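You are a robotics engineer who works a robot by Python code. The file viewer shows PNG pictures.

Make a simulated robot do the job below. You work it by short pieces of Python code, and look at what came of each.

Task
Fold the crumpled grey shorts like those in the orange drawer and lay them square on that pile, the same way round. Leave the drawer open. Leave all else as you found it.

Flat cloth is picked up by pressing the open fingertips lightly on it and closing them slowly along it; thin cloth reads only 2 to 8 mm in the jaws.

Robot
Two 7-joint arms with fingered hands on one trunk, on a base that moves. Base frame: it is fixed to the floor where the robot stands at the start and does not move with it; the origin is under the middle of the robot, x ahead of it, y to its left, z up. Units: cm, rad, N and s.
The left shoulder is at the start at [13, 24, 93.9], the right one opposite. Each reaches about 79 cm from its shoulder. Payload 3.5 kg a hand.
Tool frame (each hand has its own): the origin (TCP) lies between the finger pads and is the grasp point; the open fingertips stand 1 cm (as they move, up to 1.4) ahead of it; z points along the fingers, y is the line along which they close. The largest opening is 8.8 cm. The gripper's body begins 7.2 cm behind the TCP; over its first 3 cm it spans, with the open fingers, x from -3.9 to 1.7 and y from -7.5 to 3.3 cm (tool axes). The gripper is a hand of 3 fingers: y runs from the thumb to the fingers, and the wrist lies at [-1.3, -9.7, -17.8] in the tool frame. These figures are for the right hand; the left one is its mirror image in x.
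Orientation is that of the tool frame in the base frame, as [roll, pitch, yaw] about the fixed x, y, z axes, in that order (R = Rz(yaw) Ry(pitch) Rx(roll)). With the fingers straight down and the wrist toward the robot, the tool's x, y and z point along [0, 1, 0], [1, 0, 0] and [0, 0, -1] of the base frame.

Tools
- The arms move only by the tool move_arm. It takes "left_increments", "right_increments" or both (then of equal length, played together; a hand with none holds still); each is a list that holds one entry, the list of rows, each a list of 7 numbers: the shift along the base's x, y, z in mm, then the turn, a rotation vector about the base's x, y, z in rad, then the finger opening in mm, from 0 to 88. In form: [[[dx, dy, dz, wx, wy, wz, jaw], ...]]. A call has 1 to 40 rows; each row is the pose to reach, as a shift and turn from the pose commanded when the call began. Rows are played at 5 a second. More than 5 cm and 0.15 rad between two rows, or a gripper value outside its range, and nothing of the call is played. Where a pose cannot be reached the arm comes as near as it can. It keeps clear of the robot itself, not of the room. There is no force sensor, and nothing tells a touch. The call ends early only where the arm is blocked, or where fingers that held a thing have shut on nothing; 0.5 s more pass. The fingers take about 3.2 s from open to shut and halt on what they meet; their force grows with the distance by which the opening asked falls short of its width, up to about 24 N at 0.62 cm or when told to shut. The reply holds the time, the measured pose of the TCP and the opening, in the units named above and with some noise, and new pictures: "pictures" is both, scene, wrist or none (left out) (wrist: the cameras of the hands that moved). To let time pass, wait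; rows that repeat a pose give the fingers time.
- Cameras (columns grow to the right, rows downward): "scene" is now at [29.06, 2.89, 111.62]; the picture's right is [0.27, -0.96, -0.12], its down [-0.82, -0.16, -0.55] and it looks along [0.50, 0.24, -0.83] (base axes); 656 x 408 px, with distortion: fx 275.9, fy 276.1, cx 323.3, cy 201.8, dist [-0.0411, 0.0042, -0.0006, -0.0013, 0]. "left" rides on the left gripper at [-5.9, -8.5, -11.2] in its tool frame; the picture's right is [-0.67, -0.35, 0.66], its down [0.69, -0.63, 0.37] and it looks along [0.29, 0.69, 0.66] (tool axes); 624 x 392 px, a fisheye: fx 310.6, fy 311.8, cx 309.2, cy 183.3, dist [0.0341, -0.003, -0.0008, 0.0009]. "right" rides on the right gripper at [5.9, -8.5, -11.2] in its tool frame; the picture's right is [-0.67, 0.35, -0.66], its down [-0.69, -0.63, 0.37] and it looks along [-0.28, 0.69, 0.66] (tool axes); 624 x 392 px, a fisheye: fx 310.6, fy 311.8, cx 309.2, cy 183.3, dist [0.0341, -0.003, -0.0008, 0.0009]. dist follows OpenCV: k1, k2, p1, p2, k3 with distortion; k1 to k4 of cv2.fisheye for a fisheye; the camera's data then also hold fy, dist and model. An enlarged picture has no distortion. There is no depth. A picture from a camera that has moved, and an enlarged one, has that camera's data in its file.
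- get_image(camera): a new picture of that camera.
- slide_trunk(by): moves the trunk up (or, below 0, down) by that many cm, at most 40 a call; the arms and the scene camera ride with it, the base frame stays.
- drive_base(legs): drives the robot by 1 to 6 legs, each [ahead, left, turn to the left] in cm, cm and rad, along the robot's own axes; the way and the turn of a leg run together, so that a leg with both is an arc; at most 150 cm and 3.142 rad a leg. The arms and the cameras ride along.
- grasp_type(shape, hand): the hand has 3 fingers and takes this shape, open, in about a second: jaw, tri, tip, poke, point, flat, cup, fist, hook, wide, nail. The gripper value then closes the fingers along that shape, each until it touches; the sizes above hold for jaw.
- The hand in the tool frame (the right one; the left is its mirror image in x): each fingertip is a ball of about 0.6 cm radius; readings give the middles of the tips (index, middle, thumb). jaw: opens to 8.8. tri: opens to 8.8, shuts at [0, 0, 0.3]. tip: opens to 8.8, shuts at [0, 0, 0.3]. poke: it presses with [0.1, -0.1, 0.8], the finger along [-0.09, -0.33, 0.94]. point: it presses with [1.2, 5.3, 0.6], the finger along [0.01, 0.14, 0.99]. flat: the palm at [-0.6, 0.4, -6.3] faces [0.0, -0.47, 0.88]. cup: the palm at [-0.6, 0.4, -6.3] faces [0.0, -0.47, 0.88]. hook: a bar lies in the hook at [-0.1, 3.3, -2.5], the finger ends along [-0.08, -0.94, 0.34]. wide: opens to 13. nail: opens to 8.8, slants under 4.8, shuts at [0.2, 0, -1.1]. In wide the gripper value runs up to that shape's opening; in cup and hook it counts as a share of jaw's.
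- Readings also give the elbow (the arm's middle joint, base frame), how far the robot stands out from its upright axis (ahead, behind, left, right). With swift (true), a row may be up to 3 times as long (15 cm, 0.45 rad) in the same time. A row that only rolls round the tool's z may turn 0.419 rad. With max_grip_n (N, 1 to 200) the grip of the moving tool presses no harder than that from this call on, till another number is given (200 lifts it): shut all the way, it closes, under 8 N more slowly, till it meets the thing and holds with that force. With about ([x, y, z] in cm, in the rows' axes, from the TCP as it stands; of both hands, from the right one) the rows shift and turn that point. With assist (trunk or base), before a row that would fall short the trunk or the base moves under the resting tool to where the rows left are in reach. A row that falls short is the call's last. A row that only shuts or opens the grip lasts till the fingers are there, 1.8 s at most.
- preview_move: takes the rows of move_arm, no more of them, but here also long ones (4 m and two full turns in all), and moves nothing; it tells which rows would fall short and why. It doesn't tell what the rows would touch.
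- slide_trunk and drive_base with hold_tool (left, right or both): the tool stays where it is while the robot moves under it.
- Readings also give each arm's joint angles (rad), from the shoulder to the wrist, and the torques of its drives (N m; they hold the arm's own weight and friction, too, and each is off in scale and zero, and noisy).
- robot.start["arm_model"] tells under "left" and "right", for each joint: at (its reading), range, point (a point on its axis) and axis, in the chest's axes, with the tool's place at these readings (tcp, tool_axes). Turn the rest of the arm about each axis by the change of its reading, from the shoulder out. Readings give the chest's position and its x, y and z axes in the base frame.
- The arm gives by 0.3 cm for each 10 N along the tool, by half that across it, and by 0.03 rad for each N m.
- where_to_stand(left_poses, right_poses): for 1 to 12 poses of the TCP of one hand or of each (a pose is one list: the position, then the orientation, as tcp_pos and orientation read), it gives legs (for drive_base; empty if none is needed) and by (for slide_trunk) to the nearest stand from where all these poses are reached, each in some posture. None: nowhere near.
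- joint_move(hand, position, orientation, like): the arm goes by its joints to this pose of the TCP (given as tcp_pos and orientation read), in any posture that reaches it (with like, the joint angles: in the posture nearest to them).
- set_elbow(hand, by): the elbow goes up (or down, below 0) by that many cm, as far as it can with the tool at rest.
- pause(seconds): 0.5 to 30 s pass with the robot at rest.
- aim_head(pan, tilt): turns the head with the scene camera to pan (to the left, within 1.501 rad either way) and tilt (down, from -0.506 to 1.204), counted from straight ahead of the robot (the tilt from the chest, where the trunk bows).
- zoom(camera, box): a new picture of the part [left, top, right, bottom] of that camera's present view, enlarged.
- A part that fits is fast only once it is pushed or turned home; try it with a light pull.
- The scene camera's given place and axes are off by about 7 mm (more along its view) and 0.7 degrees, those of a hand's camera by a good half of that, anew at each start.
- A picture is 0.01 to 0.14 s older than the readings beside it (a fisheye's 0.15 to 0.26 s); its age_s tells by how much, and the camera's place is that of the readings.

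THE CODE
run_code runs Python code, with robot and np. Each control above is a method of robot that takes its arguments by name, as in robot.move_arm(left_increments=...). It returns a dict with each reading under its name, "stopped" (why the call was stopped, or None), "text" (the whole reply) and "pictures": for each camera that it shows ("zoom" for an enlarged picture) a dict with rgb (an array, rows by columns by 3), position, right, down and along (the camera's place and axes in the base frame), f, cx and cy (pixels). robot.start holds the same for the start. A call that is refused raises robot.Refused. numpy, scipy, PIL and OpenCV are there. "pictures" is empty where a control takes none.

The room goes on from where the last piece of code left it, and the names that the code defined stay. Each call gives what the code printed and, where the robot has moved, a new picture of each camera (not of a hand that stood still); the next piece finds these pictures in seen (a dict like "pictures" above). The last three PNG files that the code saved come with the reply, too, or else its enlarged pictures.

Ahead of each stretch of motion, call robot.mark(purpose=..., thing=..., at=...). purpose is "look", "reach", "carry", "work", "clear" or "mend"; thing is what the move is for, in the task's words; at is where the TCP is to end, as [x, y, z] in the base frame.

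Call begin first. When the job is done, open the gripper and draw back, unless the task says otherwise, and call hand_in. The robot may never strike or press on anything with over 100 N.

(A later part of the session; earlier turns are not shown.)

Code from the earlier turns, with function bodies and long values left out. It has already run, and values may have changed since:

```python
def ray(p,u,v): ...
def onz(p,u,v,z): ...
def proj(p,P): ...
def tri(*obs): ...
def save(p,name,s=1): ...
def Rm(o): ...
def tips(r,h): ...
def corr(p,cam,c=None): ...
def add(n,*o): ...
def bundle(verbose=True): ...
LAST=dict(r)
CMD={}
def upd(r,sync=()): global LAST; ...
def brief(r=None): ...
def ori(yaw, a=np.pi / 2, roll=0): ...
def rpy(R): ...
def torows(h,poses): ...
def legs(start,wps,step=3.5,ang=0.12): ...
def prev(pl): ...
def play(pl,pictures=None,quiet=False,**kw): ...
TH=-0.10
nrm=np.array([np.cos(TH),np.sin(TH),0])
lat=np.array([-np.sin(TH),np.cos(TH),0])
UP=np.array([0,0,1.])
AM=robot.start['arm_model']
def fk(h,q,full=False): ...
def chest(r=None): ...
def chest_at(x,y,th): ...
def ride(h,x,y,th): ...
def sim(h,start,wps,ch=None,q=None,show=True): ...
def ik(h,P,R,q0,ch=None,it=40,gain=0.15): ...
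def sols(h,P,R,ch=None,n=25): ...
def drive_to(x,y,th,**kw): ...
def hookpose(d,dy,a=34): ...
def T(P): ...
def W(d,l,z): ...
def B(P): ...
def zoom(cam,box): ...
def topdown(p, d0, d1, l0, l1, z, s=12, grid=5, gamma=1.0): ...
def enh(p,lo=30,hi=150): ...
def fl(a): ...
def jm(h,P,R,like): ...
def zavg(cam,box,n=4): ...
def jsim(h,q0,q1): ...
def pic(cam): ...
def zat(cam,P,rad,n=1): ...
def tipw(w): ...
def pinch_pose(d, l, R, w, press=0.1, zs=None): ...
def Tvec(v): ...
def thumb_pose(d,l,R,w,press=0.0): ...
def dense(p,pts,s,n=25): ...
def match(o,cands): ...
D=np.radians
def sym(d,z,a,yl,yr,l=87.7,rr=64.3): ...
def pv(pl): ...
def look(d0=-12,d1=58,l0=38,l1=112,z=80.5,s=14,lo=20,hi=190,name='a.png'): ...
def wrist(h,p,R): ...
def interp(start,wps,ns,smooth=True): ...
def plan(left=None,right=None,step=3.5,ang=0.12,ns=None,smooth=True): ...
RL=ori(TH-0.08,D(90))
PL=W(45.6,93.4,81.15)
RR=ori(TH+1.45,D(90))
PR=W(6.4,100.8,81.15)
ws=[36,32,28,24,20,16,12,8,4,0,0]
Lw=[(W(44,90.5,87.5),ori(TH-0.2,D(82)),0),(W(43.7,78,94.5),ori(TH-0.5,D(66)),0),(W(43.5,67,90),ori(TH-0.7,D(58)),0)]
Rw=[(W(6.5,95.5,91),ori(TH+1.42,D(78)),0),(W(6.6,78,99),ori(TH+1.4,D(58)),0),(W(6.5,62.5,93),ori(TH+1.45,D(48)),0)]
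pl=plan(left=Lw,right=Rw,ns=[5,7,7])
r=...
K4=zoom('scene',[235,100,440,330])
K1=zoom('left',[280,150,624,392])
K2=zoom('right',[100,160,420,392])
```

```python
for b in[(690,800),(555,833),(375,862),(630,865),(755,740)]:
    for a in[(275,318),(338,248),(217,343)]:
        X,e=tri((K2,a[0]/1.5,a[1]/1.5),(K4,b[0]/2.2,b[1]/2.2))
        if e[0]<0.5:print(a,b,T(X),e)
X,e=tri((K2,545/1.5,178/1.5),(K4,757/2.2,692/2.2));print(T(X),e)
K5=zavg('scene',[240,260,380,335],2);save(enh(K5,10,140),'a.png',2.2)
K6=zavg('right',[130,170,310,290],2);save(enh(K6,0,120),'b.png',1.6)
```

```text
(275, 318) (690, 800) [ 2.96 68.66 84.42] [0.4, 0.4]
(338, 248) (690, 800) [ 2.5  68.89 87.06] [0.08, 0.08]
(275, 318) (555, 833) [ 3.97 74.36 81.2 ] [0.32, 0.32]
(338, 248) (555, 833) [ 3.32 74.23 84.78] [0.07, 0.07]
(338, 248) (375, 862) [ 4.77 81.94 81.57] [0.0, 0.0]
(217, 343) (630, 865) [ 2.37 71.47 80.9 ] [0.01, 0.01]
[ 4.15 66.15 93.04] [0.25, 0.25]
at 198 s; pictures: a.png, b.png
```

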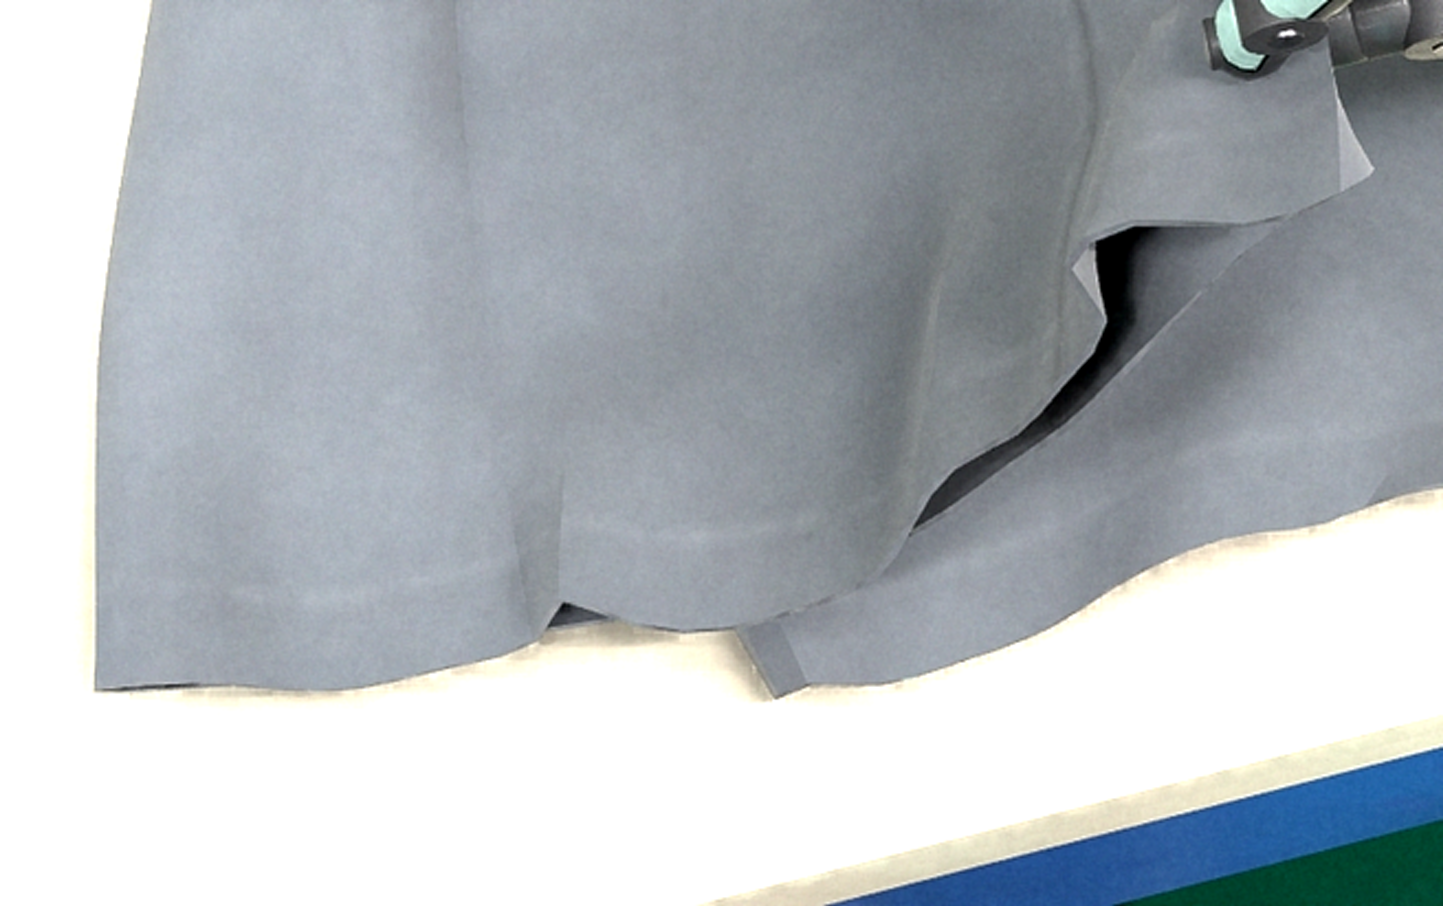

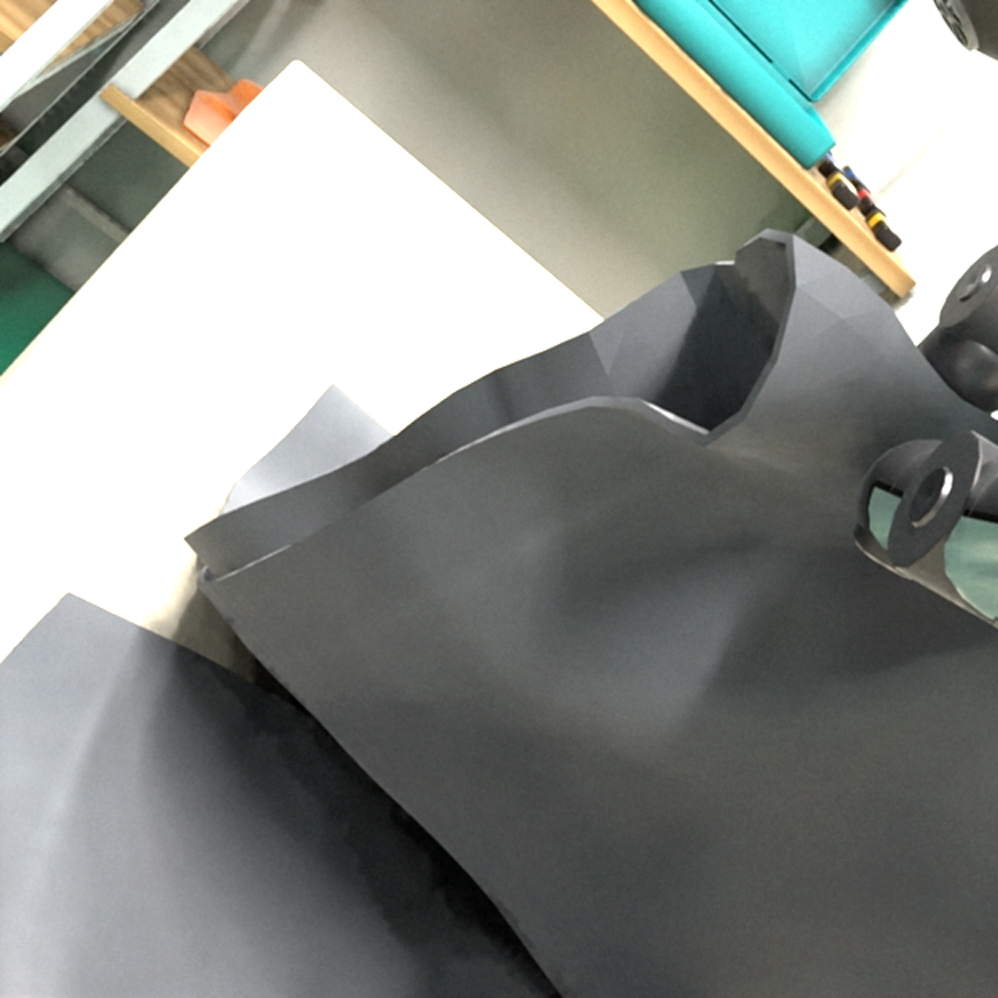

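```python
Lw=[(W(43.8,63,86.5),ori(TH-0.8,D(56)),0),(W(44,61.3,83.2),ori(TH-0.85,D(56)),0)]
Rw=[(W(6,58,87.5),ori(TH+1.45,D(52)),0),(W(5.7,56.3,83.3),ori(TH+1.45,D(55)),0)]
robot.mark(purpose="work",thing="left half of the grey shorts",at=fl(Lw[-1][0]))
pl=plan(left=Lw,right=Rw,ns=[4,4])
if pv(pl):
    r=play(pl);print(r['left_fingertips'],r['right_fingertips'])
    Z=look(l0=35,l1=95);K4=zoom('scene',[235,100,460,330]);save(enh(K4,20,170),'b.png',2.2)
```

```text
['every row is in reach']
t 200.0 stopped None
left [107.39, 40.21, 83.32] [2.55, -0.003, 0.625] w 0.2 q [1.333, 0.496, -1.237, 0.958, 0.469, -0.155, 0.951] elb [81.6, 78.3, 100.7]
right [68.7, 39.13, 83.31] [2.529, 0.003, 2.923] w 0.59 q [0.517, 1.105, -0.642, 1.965, 2.574, -1.049, -1.159] elb [39.2, 11.0, 96.6]
base [37.69, 63.03, -0.324] trunk [-18.6, 26.8] chest [40.52, 62.09, 110.66] out [76.0, 26.0, 35.0, 56.0]
[[-0.65, 0.7, 0.4], [0.82, 0.65, 0.34], [-0.12, -0.51, 0.19]] [[0.52, 0.85, 0.3], [-0.84, 0.79, 0.23], [0.09, -0.35, 0.09]]
at 201 s; pictures: scene, right, left, a.png, b.png
```

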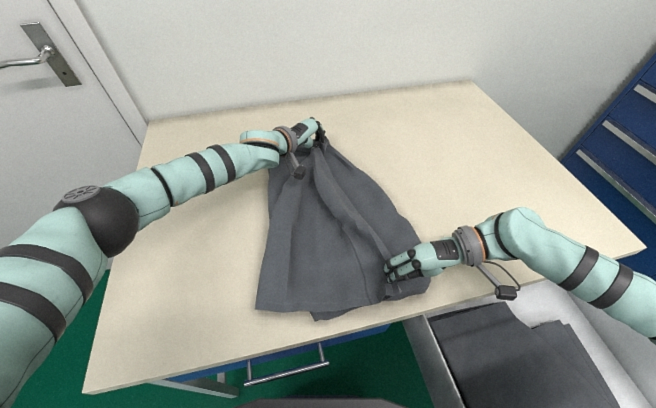

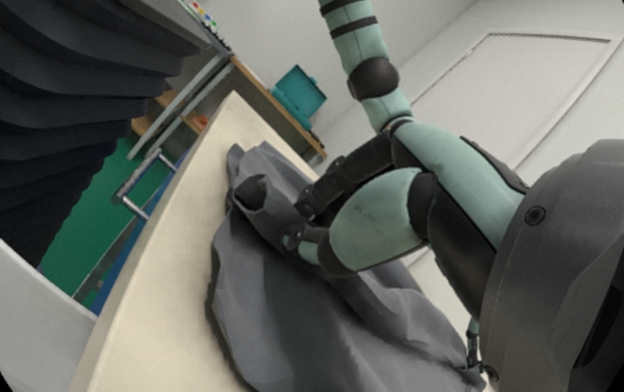

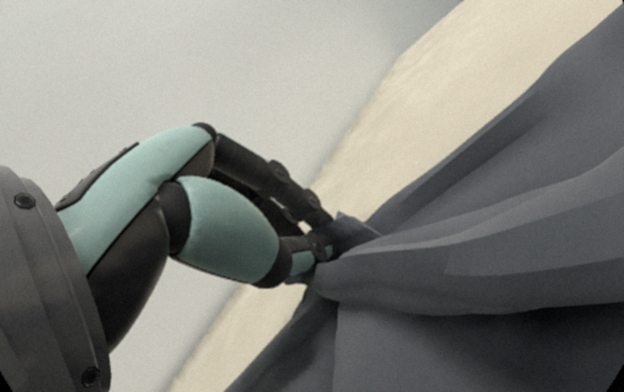

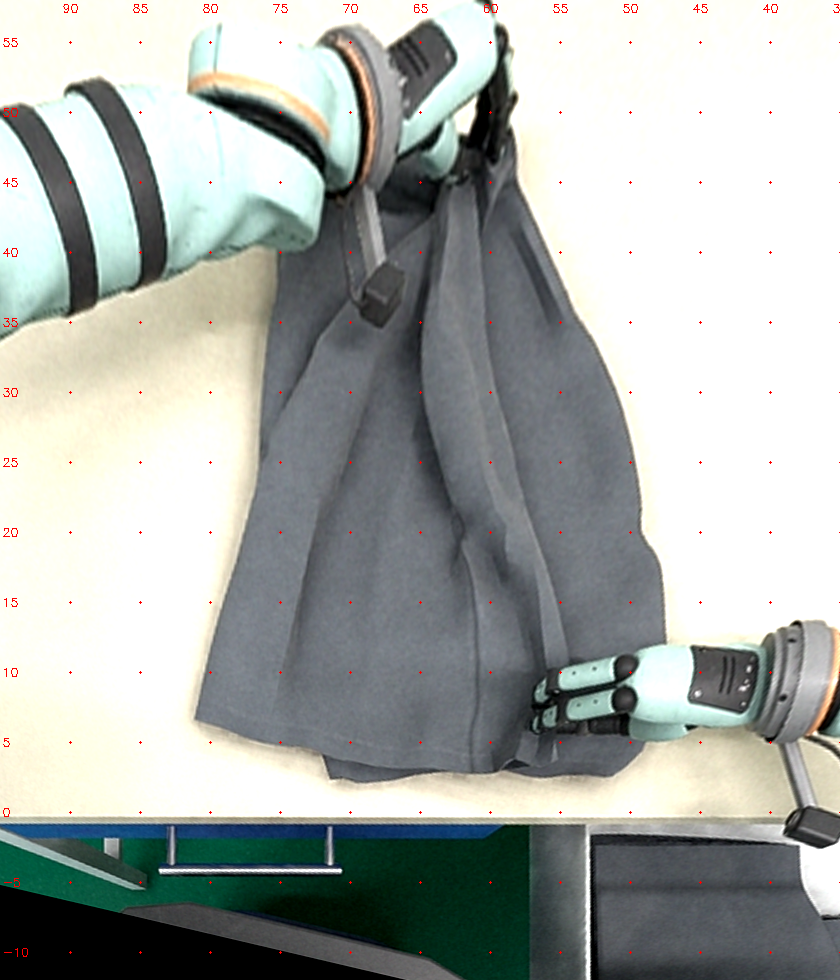

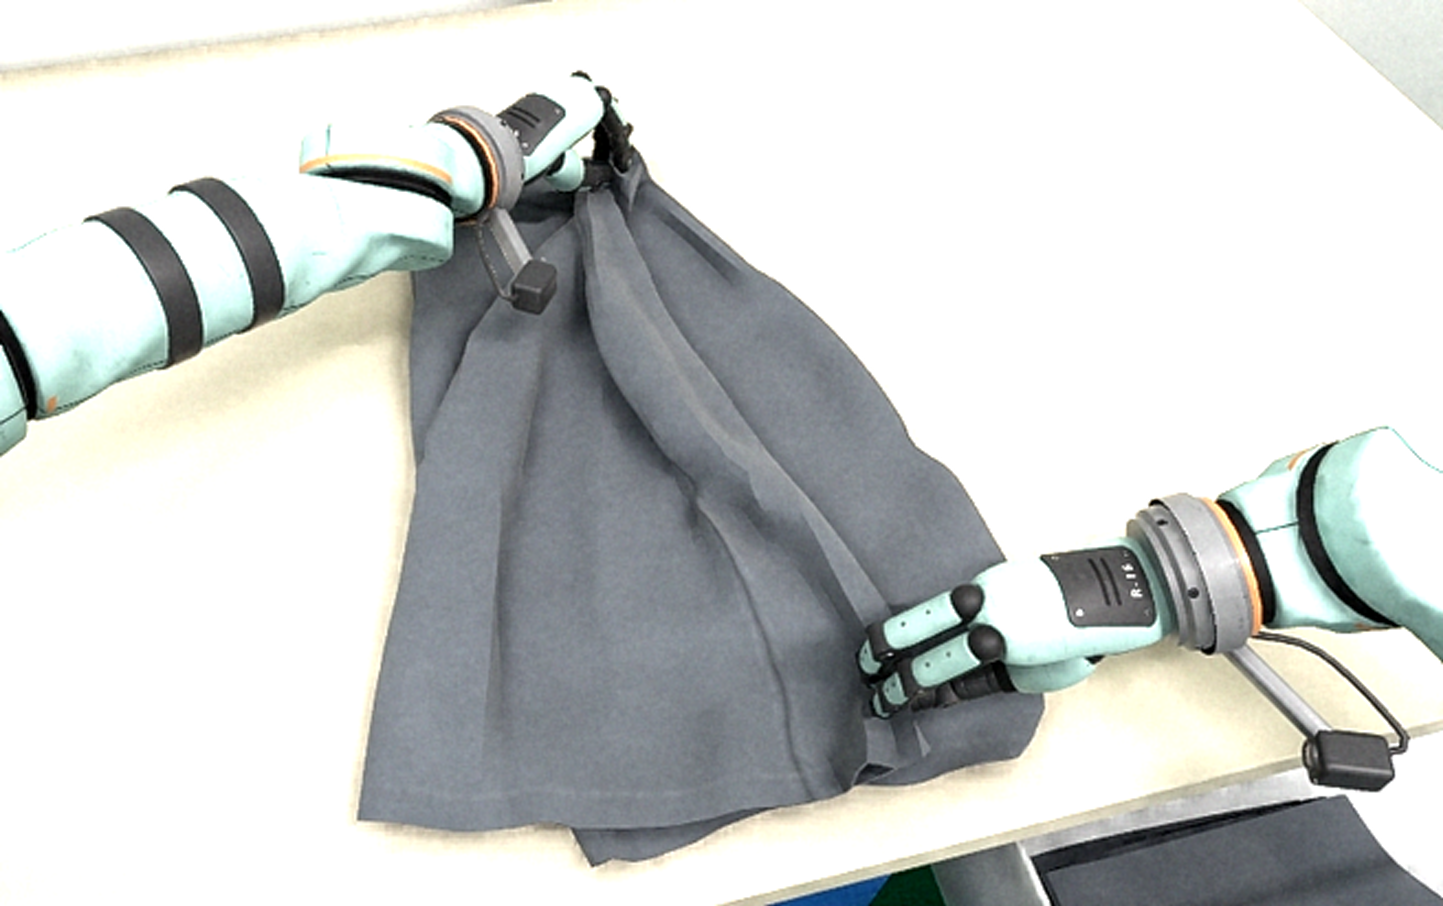

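```python
pL,RL,_=CMD['left'];pR,RR,_=CMD['right']
Lw=[(pL+nrm*0.8-lat*0.5,RL,22),(pL+nrm*1.2-lat*0.8+UP*2,RL,36),(W(42,63,91),ori(TH-0.9,D(62)),44),(W(27,68,94),ori(TH-1.2,D(80)),48)]
Rw=[(pR-lat*0.5,RR,22),(pR-lat*1.5+UP*1.5,RR,36),(W(6,52,90),ori(TH+1.45,D(65)),44),(W(6,53,93),ori(TH+1.45,D(85)),44)]
robot.mark(purpose="clear",thing="left half of the grey shorts",at=fl(Lw[-1][0]))
pl=plan(left=Lw,right=Rw,ns=[3,3,3,6])
if pv(pl):
    r=play(pl)
    Z=look(l0=35,l1=95);K4=zoom('scene',[235,100,460,330]);save(enh(K4,20,170),'b.png',2.2)
```

```text
['every row is in reach']
t 205.0 stopped None
left [91.16, 48.56, 94.1] [2.964, 0.002, 0.274] w 4.62 q [2.328, 0.801, -2.36, 1.792, 1.051, 0.075, 1.089] elb [78.9, 80.9, 128.8]
right [68.78, 35.78, 92.98] [3.053, 0.0, 2.922] w 4.29 q [1.038, 1.377, -0.787, 2.19, 2.353, -1.21, -0.436] elb [43.7, 8.3, 109.3]
base [37.69, 63.03, -0.324] trunk [-18.6, 26.8] chest [40.53, 62.1, 110.69] out [60.0, 26.0, 37.0, 57.0]
at 205 s; pictures: scene, right, left, a.png, b.png
```

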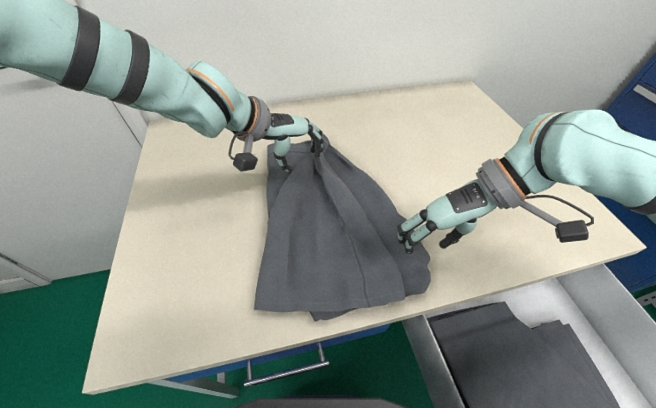

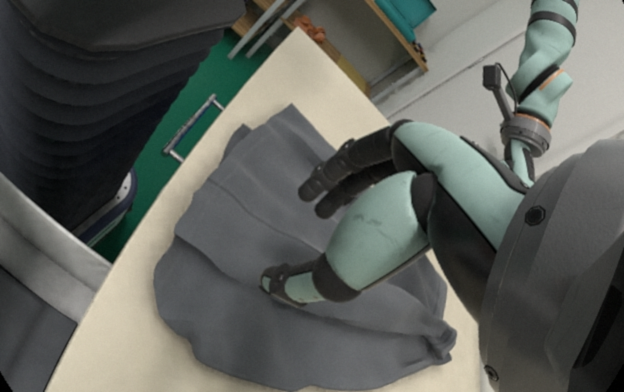

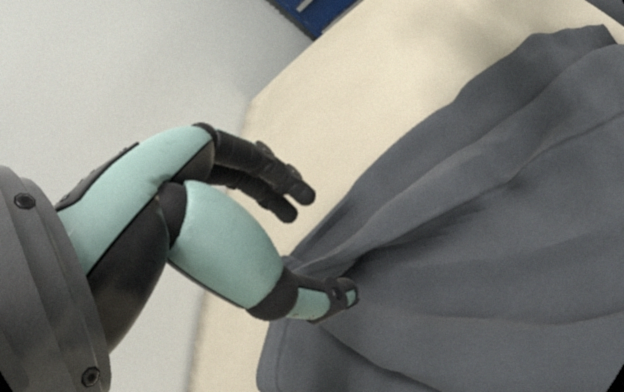

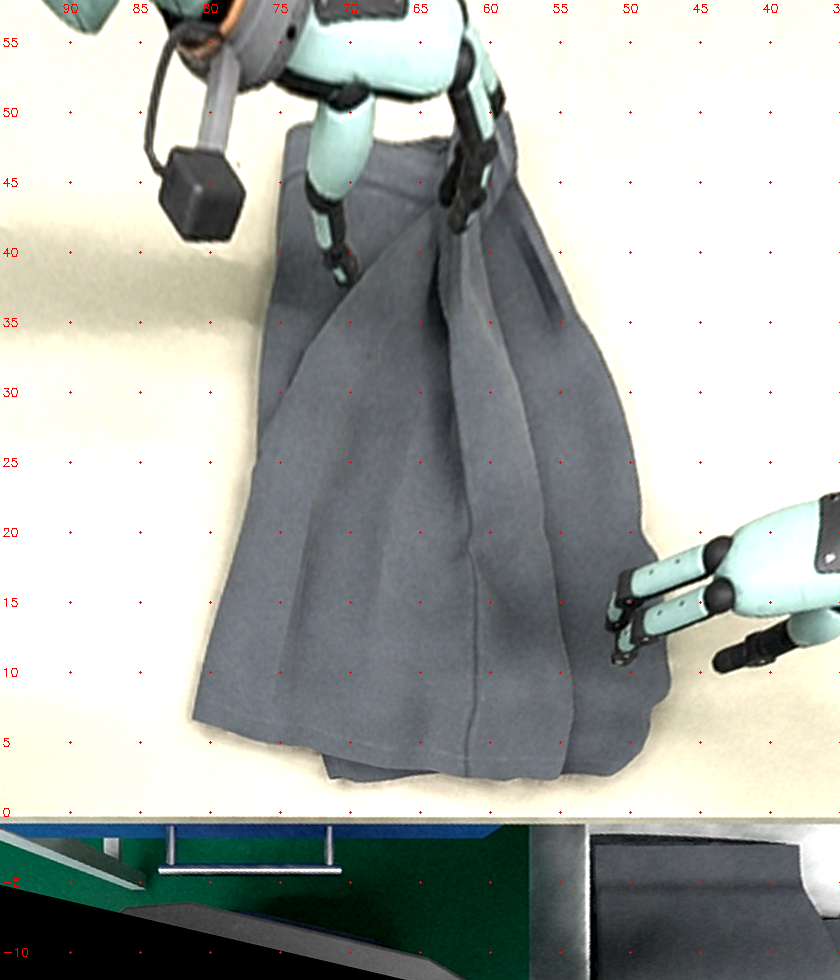

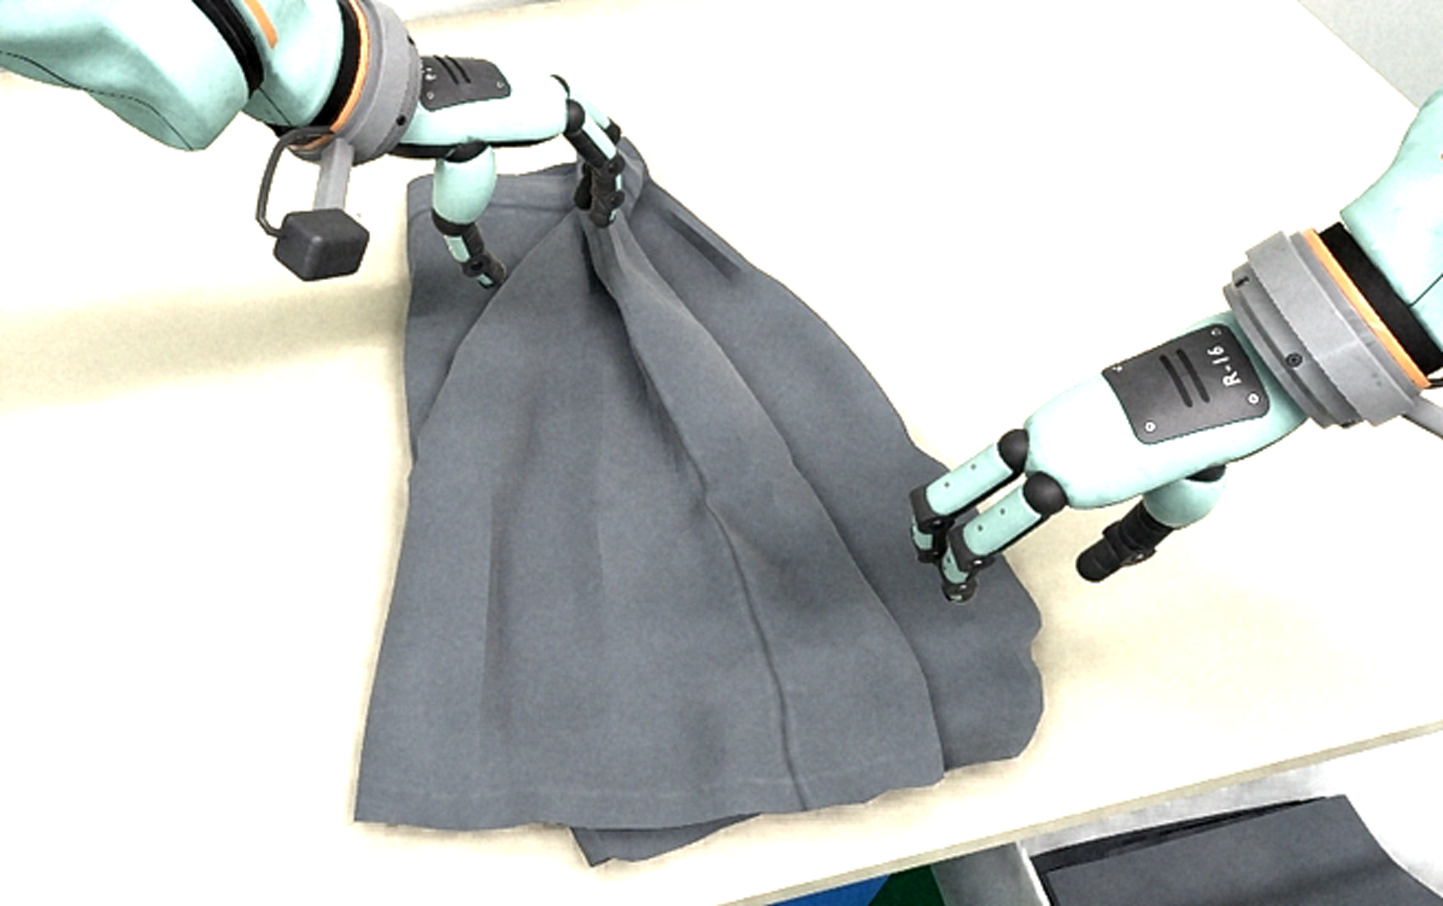

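```python
import inspect
z=look(-5,55,35,95,80.4)
save(enh(z['rgb']) if False else z['rgb'],'b.png',1)
```

```text
at 205 s; pictures: a.png, b.png
```

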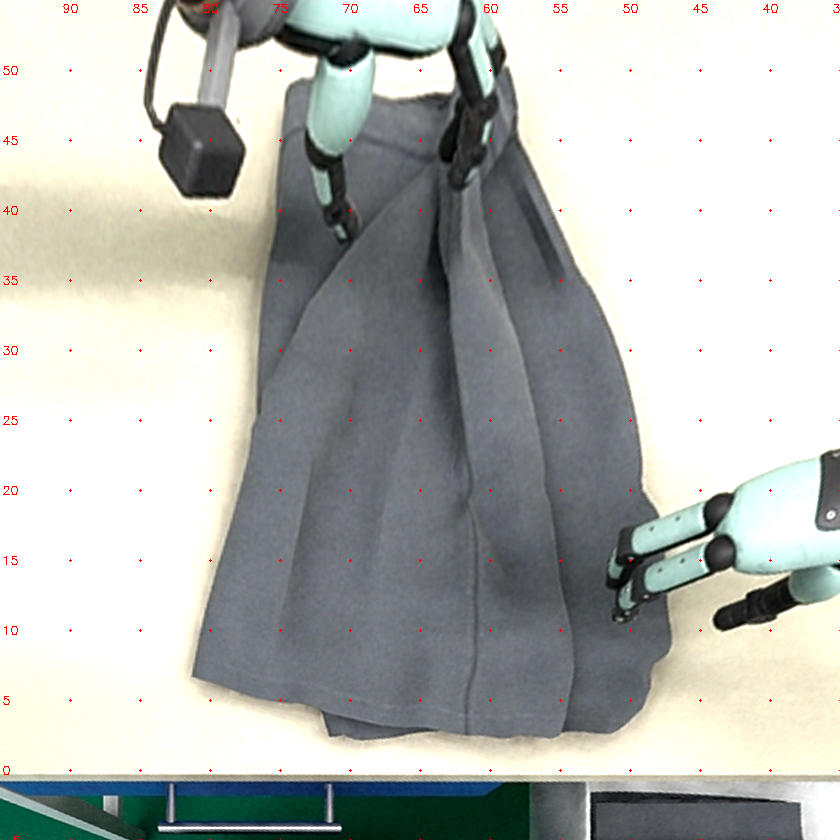

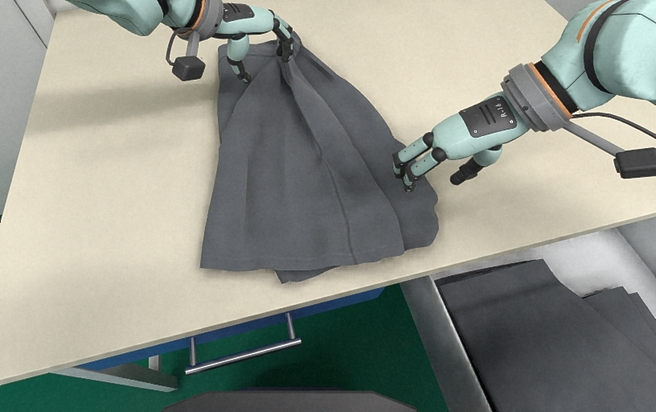

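```python
pl_=pic('left');pr_=pic('right')
zl=zat('left',W(35,63,80.8),20,3); save(enh(zl['rgb'],20,190),'a.png',1.6)
zr=zat('right',W(22,60,80.8),24,3); save(enh(zr['rgb'],20,190),'b.png',1.6)
save(np.vstack([pl_['rgb'],pr_['rgb']]),'c.png',1.3)
```

```text
at 205 s; pictures: a.png, b.png, c.png
```

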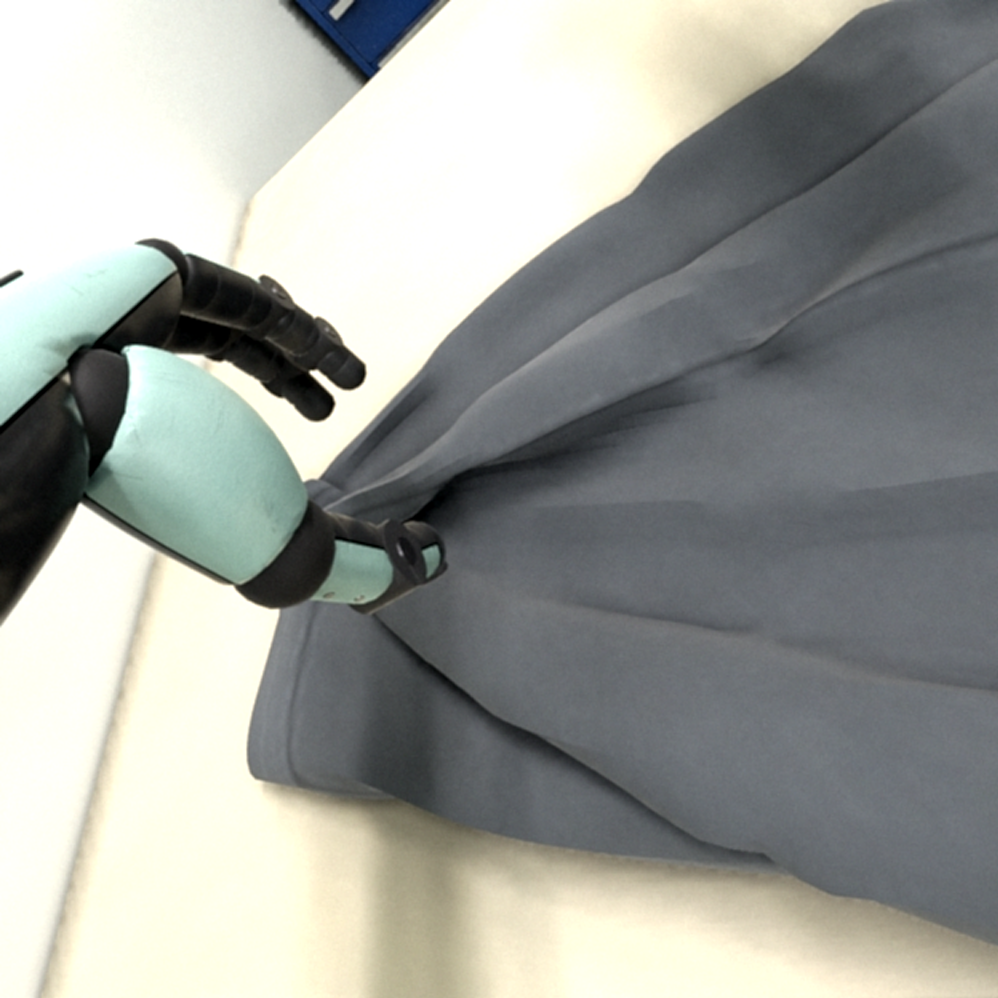

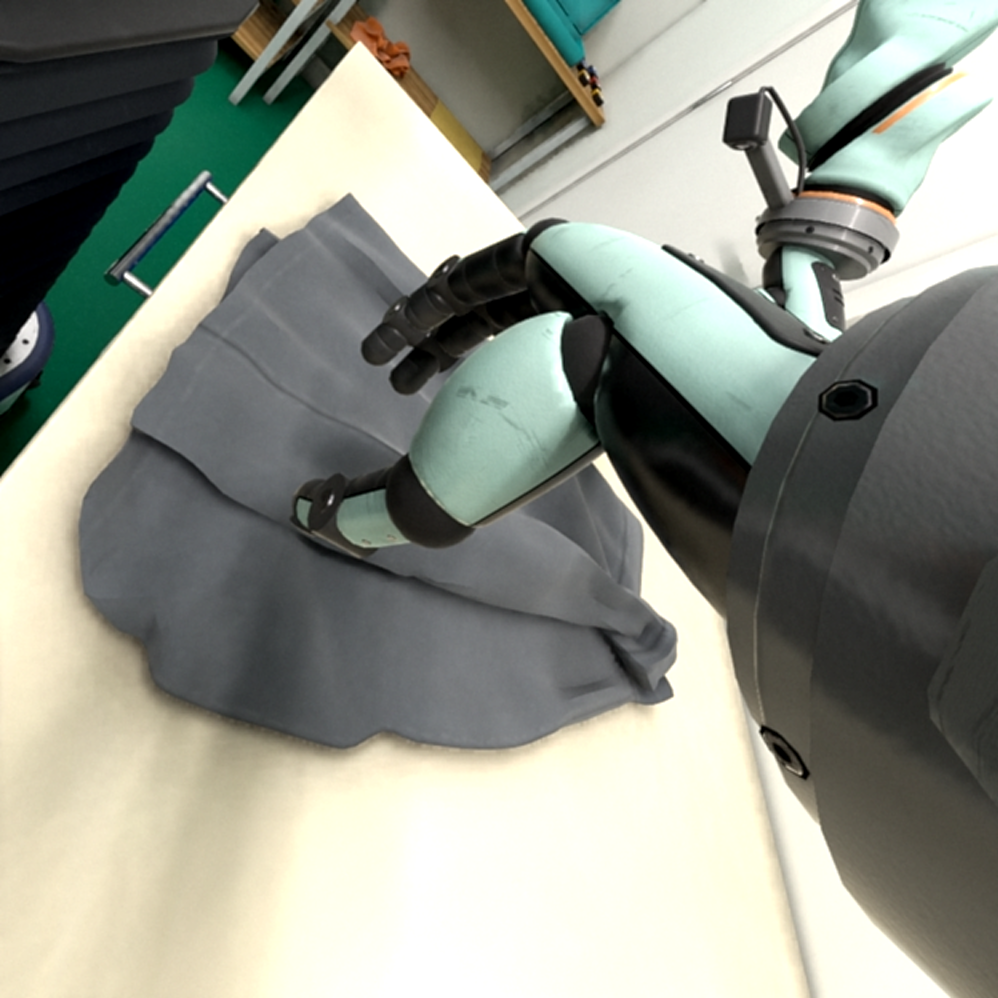

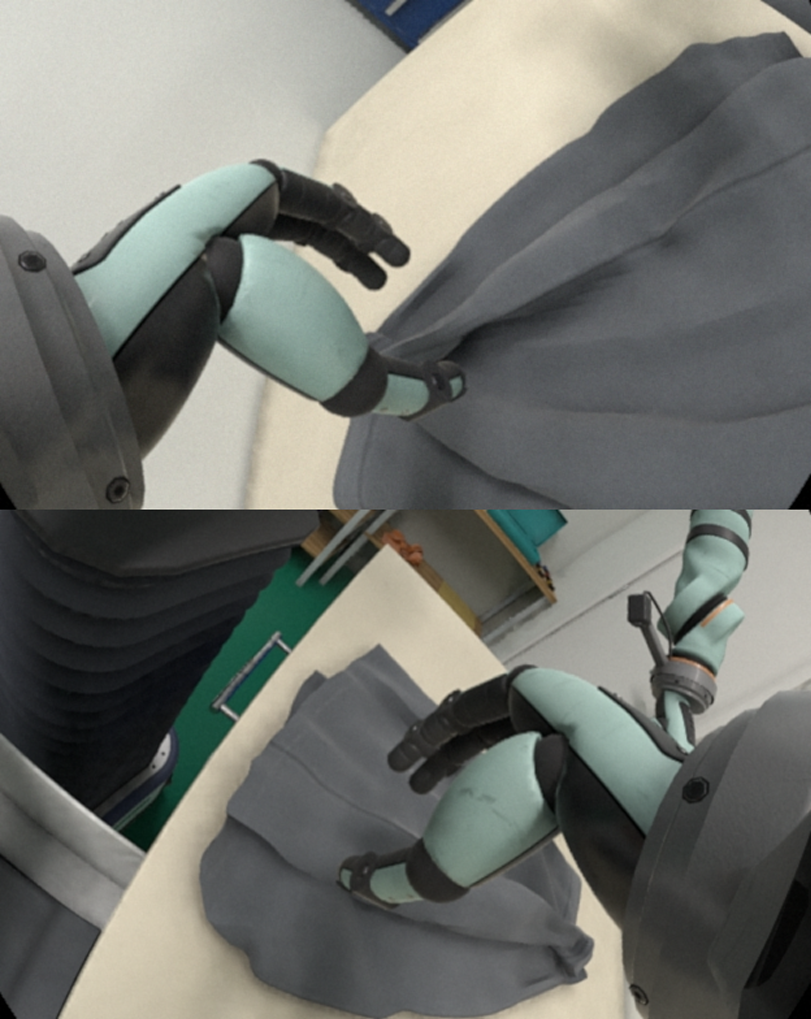

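```python
print('cams',T(z['position']),T(zl['position']),T(zr['position']))
sc=np.array([(40.7,63.6),(35,63.1),(30,62.7),(25,62.1),(20,61.4),(17.1,61),(10.7,61),(3.6,61.6)])[::-1]
def hgt(p,u,v,curve,ref=z):
    best=None
    for zz in np.arange(79,88,0.05):
        P=onz(p,u,v,zz);C=np.array(ref['position']);Q=C+(P-C)*(80.4-C[2])/(P[2]-C[2]);t=T(Q)
        e=abs(t[1]-np.interp(t[0],curve[:,0],curve[:,1]))
        if best is None or e<best[0]: best=(e,T(P))
    return np.round(best[1],1),round(best[0],2)
for u,v in [(450,480),(500,460),(560,430),(620,400),(690,372),(760,342),(800,315),(850,285),(920,255),(990,237)]:
    print('L',hgt(zl,u/1.6,v/1.6,sc))
for u,v in [(205,325),(250,365),(290,395),(345,425),(400,450),(500,505),(560,535),(600,570),(640,600)]:
    print('R',hgt(zr,u/1.6,v/1.6,sc))
ims=[enh(topdown(p,-2,55,42,86,80.6,s=11),20,170) for p in (z,pic('left'),pic('right'))]
save(np.hstack(ims),'a.png',1)
zz_=zat('scene',W(38,62,81),13,4);save(enh(zz_['rgb'],20,150),'b.png',1.5)
zr2=zat('right',W(43,60,81.5),10,4);save(enh(zr2['rgb'],20,170),'c.png',1.5)
```

```text
cams [ -9.98  72.73 129.21] [ 17.66  75.25 103.46] [ -1.18  43.64 103.67]
L (array([31. , 63.9, 84.6]), np.float64(0.0))
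L (array([28.6, 63.6, 84.1]), np.float64(0.0))
L (array([25.6, 63.3, 84.2]), np.float64(0.01))
L (array([23.1, 63. , 84. ]), np.float64(0.0))
L (array([20.6, 62.3, 83. ]), np.float64(0.01))
L (array([18.3, 61.7, 82.2]), np.float64(0.0))
L (array([16.8, 61.8, 82.9]), np.float64(0.0))
L (array([15.3, 61.7, 83.3]), np.float64(0.01))
L (array([13.5, 61.7, 83.4]), np.float64(0.0))
L (array([11.8, 61.5, 82.5]), np.float64(0.0))
R (array([ 2.6, 61.7, 80.9]), np.float64(0.02))
R (array([ 5.8, 61.5, 80.8]), np.float64(0.01))
R (array([ 8.5, 61.3, 81. ]), np.float64(0.01))
R (array([12. , 61.3, 81.8]), np.float64(0.03))
R (array([15.6, 61.6, 82.7]), np.float64(0.01))
R (array([24.7, 62.9, 82.9]), np.float64(0.02))
R (array([30.8, 63.6, 83.5]), np.float64(0.02))
R (array([37., 64., 83.]), np.float64(0.01))
R (array([42.8, 64.1, 83.1]), np.float64(0.01))
at 205 s; pictures: a.png, b.png, c.png
```

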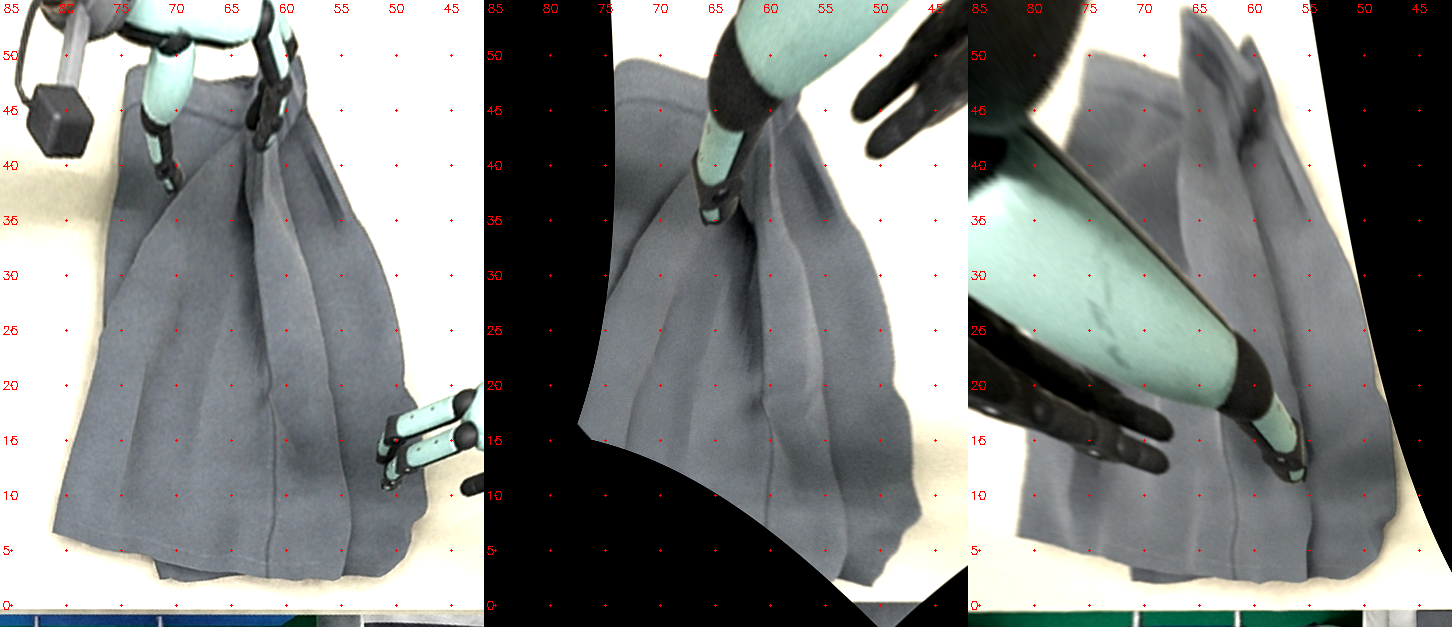

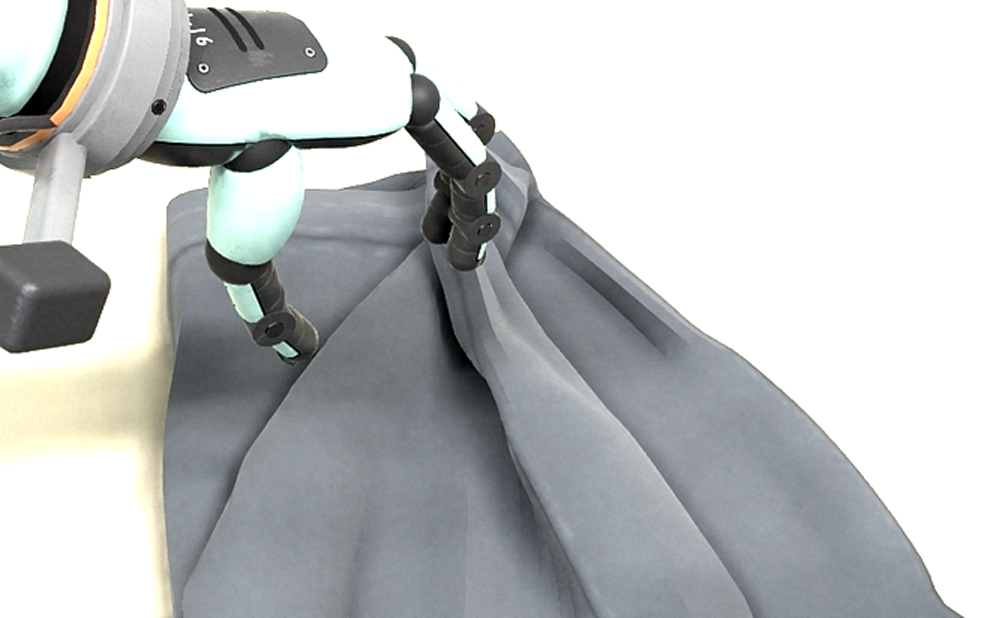

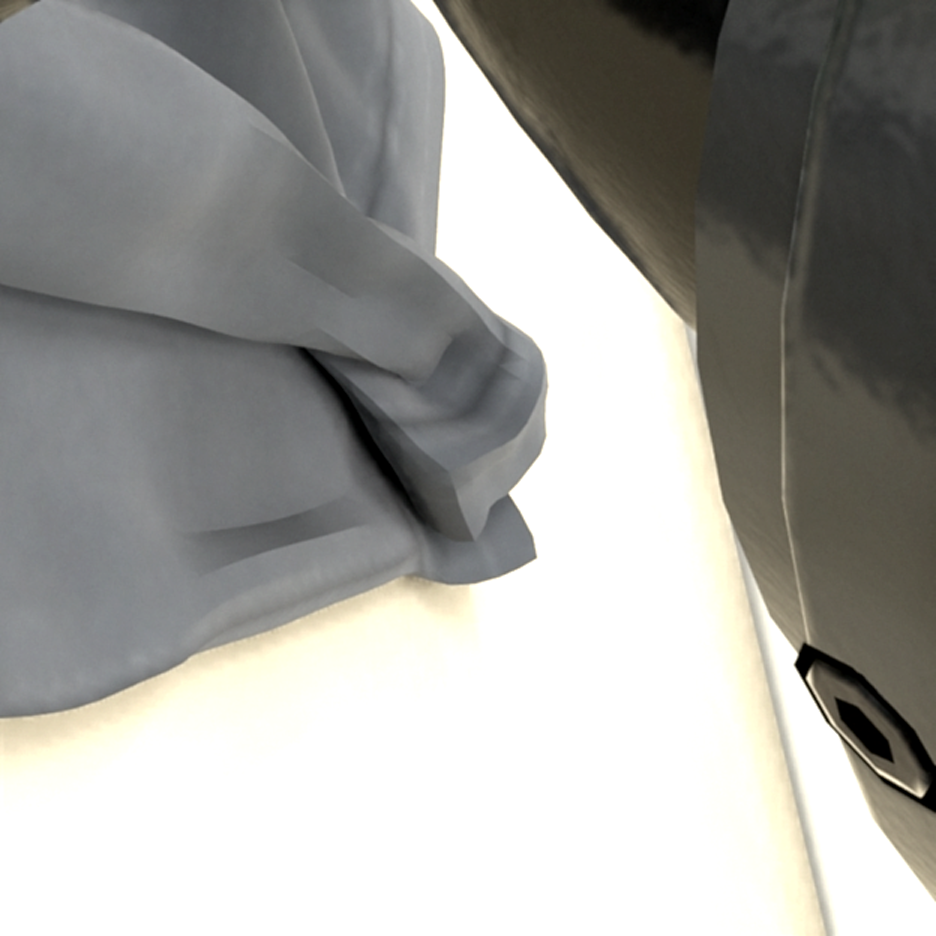

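```python
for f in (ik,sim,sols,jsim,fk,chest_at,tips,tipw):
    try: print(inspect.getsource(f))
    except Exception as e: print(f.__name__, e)
brief()
for yaw,a in [(-1.2,80),(-1.2,90),(-1.0,80),(-1.0,90),(-1.4,80),(-0.8,85)]:
    pl=plan(left=[(W(43,63.5,89),ori(TH+yaw,a*D),50),(W(44,63.5,82.5),ori(TH+yaw,a*D),50),(W(44,64,92),ori(TH+yaw,a*D),50),(W(46,58,82),ori(TH+yaw,a*D),50)])
    print(yaw,a,end=' ');pv(pl)
```

```text
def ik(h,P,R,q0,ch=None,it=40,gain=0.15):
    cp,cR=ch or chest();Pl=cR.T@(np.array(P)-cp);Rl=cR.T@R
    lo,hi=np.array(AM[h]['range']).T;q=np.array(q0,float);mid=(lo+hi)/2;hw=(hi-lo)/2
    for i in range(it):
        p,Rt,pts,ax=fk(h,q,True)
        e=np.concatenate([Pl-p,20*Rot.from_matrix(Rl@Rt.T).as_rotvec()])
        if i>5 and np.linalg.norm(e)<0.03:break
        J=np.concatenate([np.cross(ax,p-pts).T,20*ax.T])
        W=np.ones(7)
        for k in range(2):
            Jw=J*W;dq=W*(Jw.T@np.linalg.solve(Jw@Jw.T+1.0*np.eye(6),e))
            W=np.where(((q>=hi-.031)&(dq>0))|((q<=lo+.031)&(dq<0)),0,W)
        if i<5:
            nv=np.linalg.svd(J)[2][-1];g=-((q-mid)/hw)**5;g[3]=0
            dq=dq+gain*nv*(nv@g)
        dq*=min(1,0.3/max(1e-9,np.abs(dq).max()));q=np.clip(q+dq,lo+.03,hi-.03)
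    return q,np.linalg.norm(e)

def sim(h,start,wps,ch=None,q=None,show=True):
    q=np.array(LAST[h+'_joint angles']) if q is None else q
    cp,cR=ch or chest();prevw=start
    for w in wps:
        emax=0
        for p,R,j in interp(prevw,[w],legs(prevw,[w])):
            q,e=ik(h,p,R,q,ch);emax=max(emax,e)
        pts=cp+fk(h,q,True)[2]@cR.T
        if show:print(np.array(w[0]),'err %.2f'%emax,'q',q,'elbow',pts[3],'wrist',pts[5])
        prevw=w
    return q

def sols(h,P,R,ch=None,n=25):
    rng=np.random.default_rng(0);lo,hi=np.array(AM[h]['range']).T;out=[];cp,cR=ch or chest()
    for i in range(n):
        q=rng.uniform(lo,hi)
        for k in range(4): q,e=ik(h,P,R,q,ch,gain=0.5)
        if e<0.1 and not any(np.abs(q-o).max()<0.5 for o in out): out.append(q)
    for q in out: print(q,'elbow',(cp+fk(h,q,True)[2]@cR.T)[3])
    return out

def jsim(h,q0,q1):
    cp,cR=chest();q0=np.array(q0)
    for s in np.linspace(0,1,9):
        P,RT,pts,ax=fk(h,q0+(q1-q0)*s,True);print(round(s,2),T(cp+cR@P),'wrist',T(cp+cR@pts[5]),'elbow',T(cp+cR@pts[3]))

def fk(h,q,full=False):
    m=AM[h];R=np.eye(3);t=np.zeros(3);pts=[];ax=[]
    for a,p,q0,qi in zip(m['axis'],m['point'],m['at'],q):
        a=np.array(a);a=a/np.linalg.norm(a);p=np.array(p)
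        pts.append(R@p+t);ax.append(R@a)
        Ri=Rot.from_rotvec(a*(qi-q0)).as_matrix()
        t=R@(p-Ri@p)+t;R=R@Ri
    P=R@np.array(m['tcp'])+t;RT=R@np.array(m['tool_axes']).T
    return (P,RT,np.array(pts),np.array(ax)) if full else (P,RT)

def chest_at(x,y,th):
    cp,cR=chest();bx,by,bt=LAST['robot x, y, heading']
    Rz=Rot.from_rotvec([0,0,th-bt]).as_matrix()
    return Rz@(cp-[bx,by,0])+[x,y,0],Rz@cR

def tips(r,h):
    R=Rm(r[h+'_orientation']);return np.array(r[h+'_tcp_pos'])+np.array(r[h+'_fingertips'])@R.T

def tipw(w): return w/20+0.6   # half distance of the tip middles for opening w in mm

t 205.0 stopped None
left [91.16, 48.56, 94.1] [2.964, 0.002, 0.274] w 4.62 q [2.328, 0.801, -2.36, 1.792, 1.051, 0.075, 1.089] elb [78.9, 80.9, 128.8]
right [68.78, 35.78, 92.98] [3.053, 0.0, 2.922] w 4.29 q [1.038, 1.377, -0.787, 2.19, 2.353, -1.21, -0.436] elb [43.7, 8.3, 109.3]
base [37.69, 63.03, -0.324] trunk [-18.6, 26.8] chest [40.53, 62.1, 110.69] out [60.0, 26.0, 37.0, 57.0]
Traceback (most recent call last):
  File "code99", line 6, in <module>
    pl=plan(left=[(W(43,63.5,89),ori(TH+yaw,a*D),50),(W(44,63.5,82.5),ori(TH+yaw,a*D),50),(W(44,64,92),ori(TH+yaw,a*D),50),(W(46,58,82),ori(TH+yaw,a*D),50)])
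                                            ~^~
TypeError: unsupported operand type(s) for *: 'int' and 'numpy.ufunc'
at 205 s; pictures: none, as the robot has not moved
```

```python
cp,cR=chest()
for h in('left','right'):
    pts=cp+fk(h,np.array(LAST[h+'_joint angles']),True)[2]@cR.T;print(h,'shoulder',T(pts[1]),'elbow',T(pts[3]),'wrist',T(pts[5]))
print(AM['left']['range'])
for yaw,a in [(-1.2,80),(-1.2,70),(-1.0,80),(-1.0,70),(-1.4,70),(-0.8,85)]:
    R=ori(TH+yaw,D(a))
    pl=plan(left=[(W(43,63.5,89),R,50),(W(44,63.5,82.5),R,50),(W(44,64,92),R,50),(W(46,58,82),R,50)])
    print(yaw,a,end=' ');pv(pl)
```

```text
left shoulder [-14.2   97.6  112.91] elbow [ 11.5   98.84 128.82] wrist [ 23.12  80.35 110.14]
right shoulder [-24.88  52.04 110.56] elbow [-16.29  23.07 109.12] wrist [  5.48  41.8  110.  ]
[[-1.15192, 2.96706], [-0.40143, 2.56563], [-2.56563, 2.56563], [0.03491, 2.51327], [-2.86234, 2.86234], [-2.86234, 2.86234], [-3.00197, 3.00197]]
-1.2 80 ['left hand would fall short: row 7, 8, 12, 13, 14 (row 7: the arm is stretched; short by 3.0 cm and 0.0 rad; the last pose is in reach with the trunk moved by -10.0 cm; with assist the robot looks for a place from which the rows are in reach)']
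-1.2 70 ['left hand would fall short: row 12, 13, 14 (row 12: the arm is stretched; short by 0.9 cm and 0.0 rad; the last pose is in reach with the trunk moved by -15.0 cm; with assist the robot looks for a place from which the rows are in reach)']
-1.0 80 ['left hand would fall short: row 13, 14 (row 13: the arm is stretched; short by 4.1 cm and 0.0 rad; the last pose is in reach with the trunk moved by -15.0 cm; with assist the robot looks for a place from which the rows are in reach)']
-1.0 70 ['left hand would fall short: row 13, 14 (row 13: the arm is stretched; short by 0.9 cm and 0.0 rad; the last pose is in reach with the trunk moved by -10.0 cm; with assist the robot looks for a place from which the rows are in reach)']
-1.4 70 ['left hand would fall short: row 6, 7, 8, 9, 10, 11, 12, 13, 14 (row 6: the arm is stretched; short by 3.7 cm and 0.0 rad; the last pose is in reach with the trunk moved by -10.0 cm; with assist the robot looks for a place from which the rows are in reach)']
-0.8 85 ['left hand would fall short: row 13, 14 (row 13: the arm is stretched; short by 4.0 cm and 0.0 rad; the last pose is in reach with the trunk moved by -15.0 cm; with assist the robot looks for a place from which the rows are in reach)']
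at 205 s; pictures: scene
```

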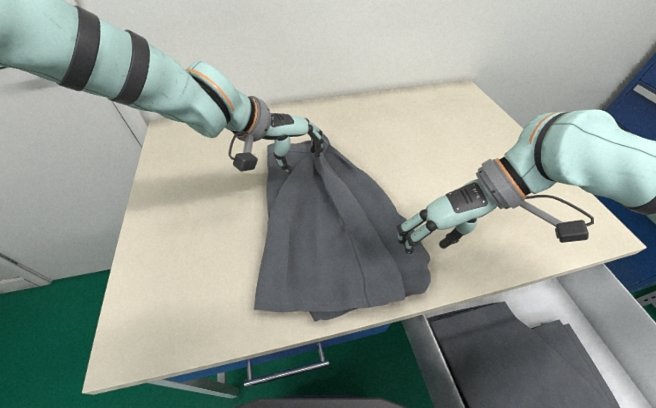

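```python
RL=ori(TH-1.15,D(78));RR=ori(TH+1.5,D(85))
pl=plan(left=[(W(41,64.5,97),RL,50)],right=[(W(9,60.5,97),RR,46)])
if pv(pl):
    robot.mark(purpose='reach',thing='side seam of the grey shorts (upper half)',at=fl(W(44,63.5,82.5)))
    r=play(pl)
    zs=zat('scene',W(43,63,82),10,4);save(enh(zs['rgb'],20,150),'a.png',1.5)
    zl=zat('left',W(44,62,82),11,3);save(enh(zl['rgb'],20,170),'b.png',1.5)
    zr=zat('right',W(43,61,82),11,3);save(enh(zr['rgb'],20,170),'c.png',1.5)
```

```text
['every row is in reach']
t 207.1 stopped None
left [104.69, 43.67, 97.0] [2.934, 0.003, 0.319] w 4.8 q [2.189, 0.489, -2.527, 0.99, 0.419, 0.62, 1.688] elb [79.8, 72.5, 123.5]
right [72.44, 42.95, 97.03] [3.056, 0.002, 2.97] w 4.49 q [1.326, 1.143, -0.908, 2.124, 2.295, -1.26, -0.19] elb [52.1, 11.1, 109.9]
base [37.69, 63.03, -0.324] trunk [-18.6, 26.8] chest [40.56, 62.08, 110.76] out [74.0, 26.0, 30.0, 51.0]
at 207 s; pictures: scene, right, left, a.png, b.png, c.png
```

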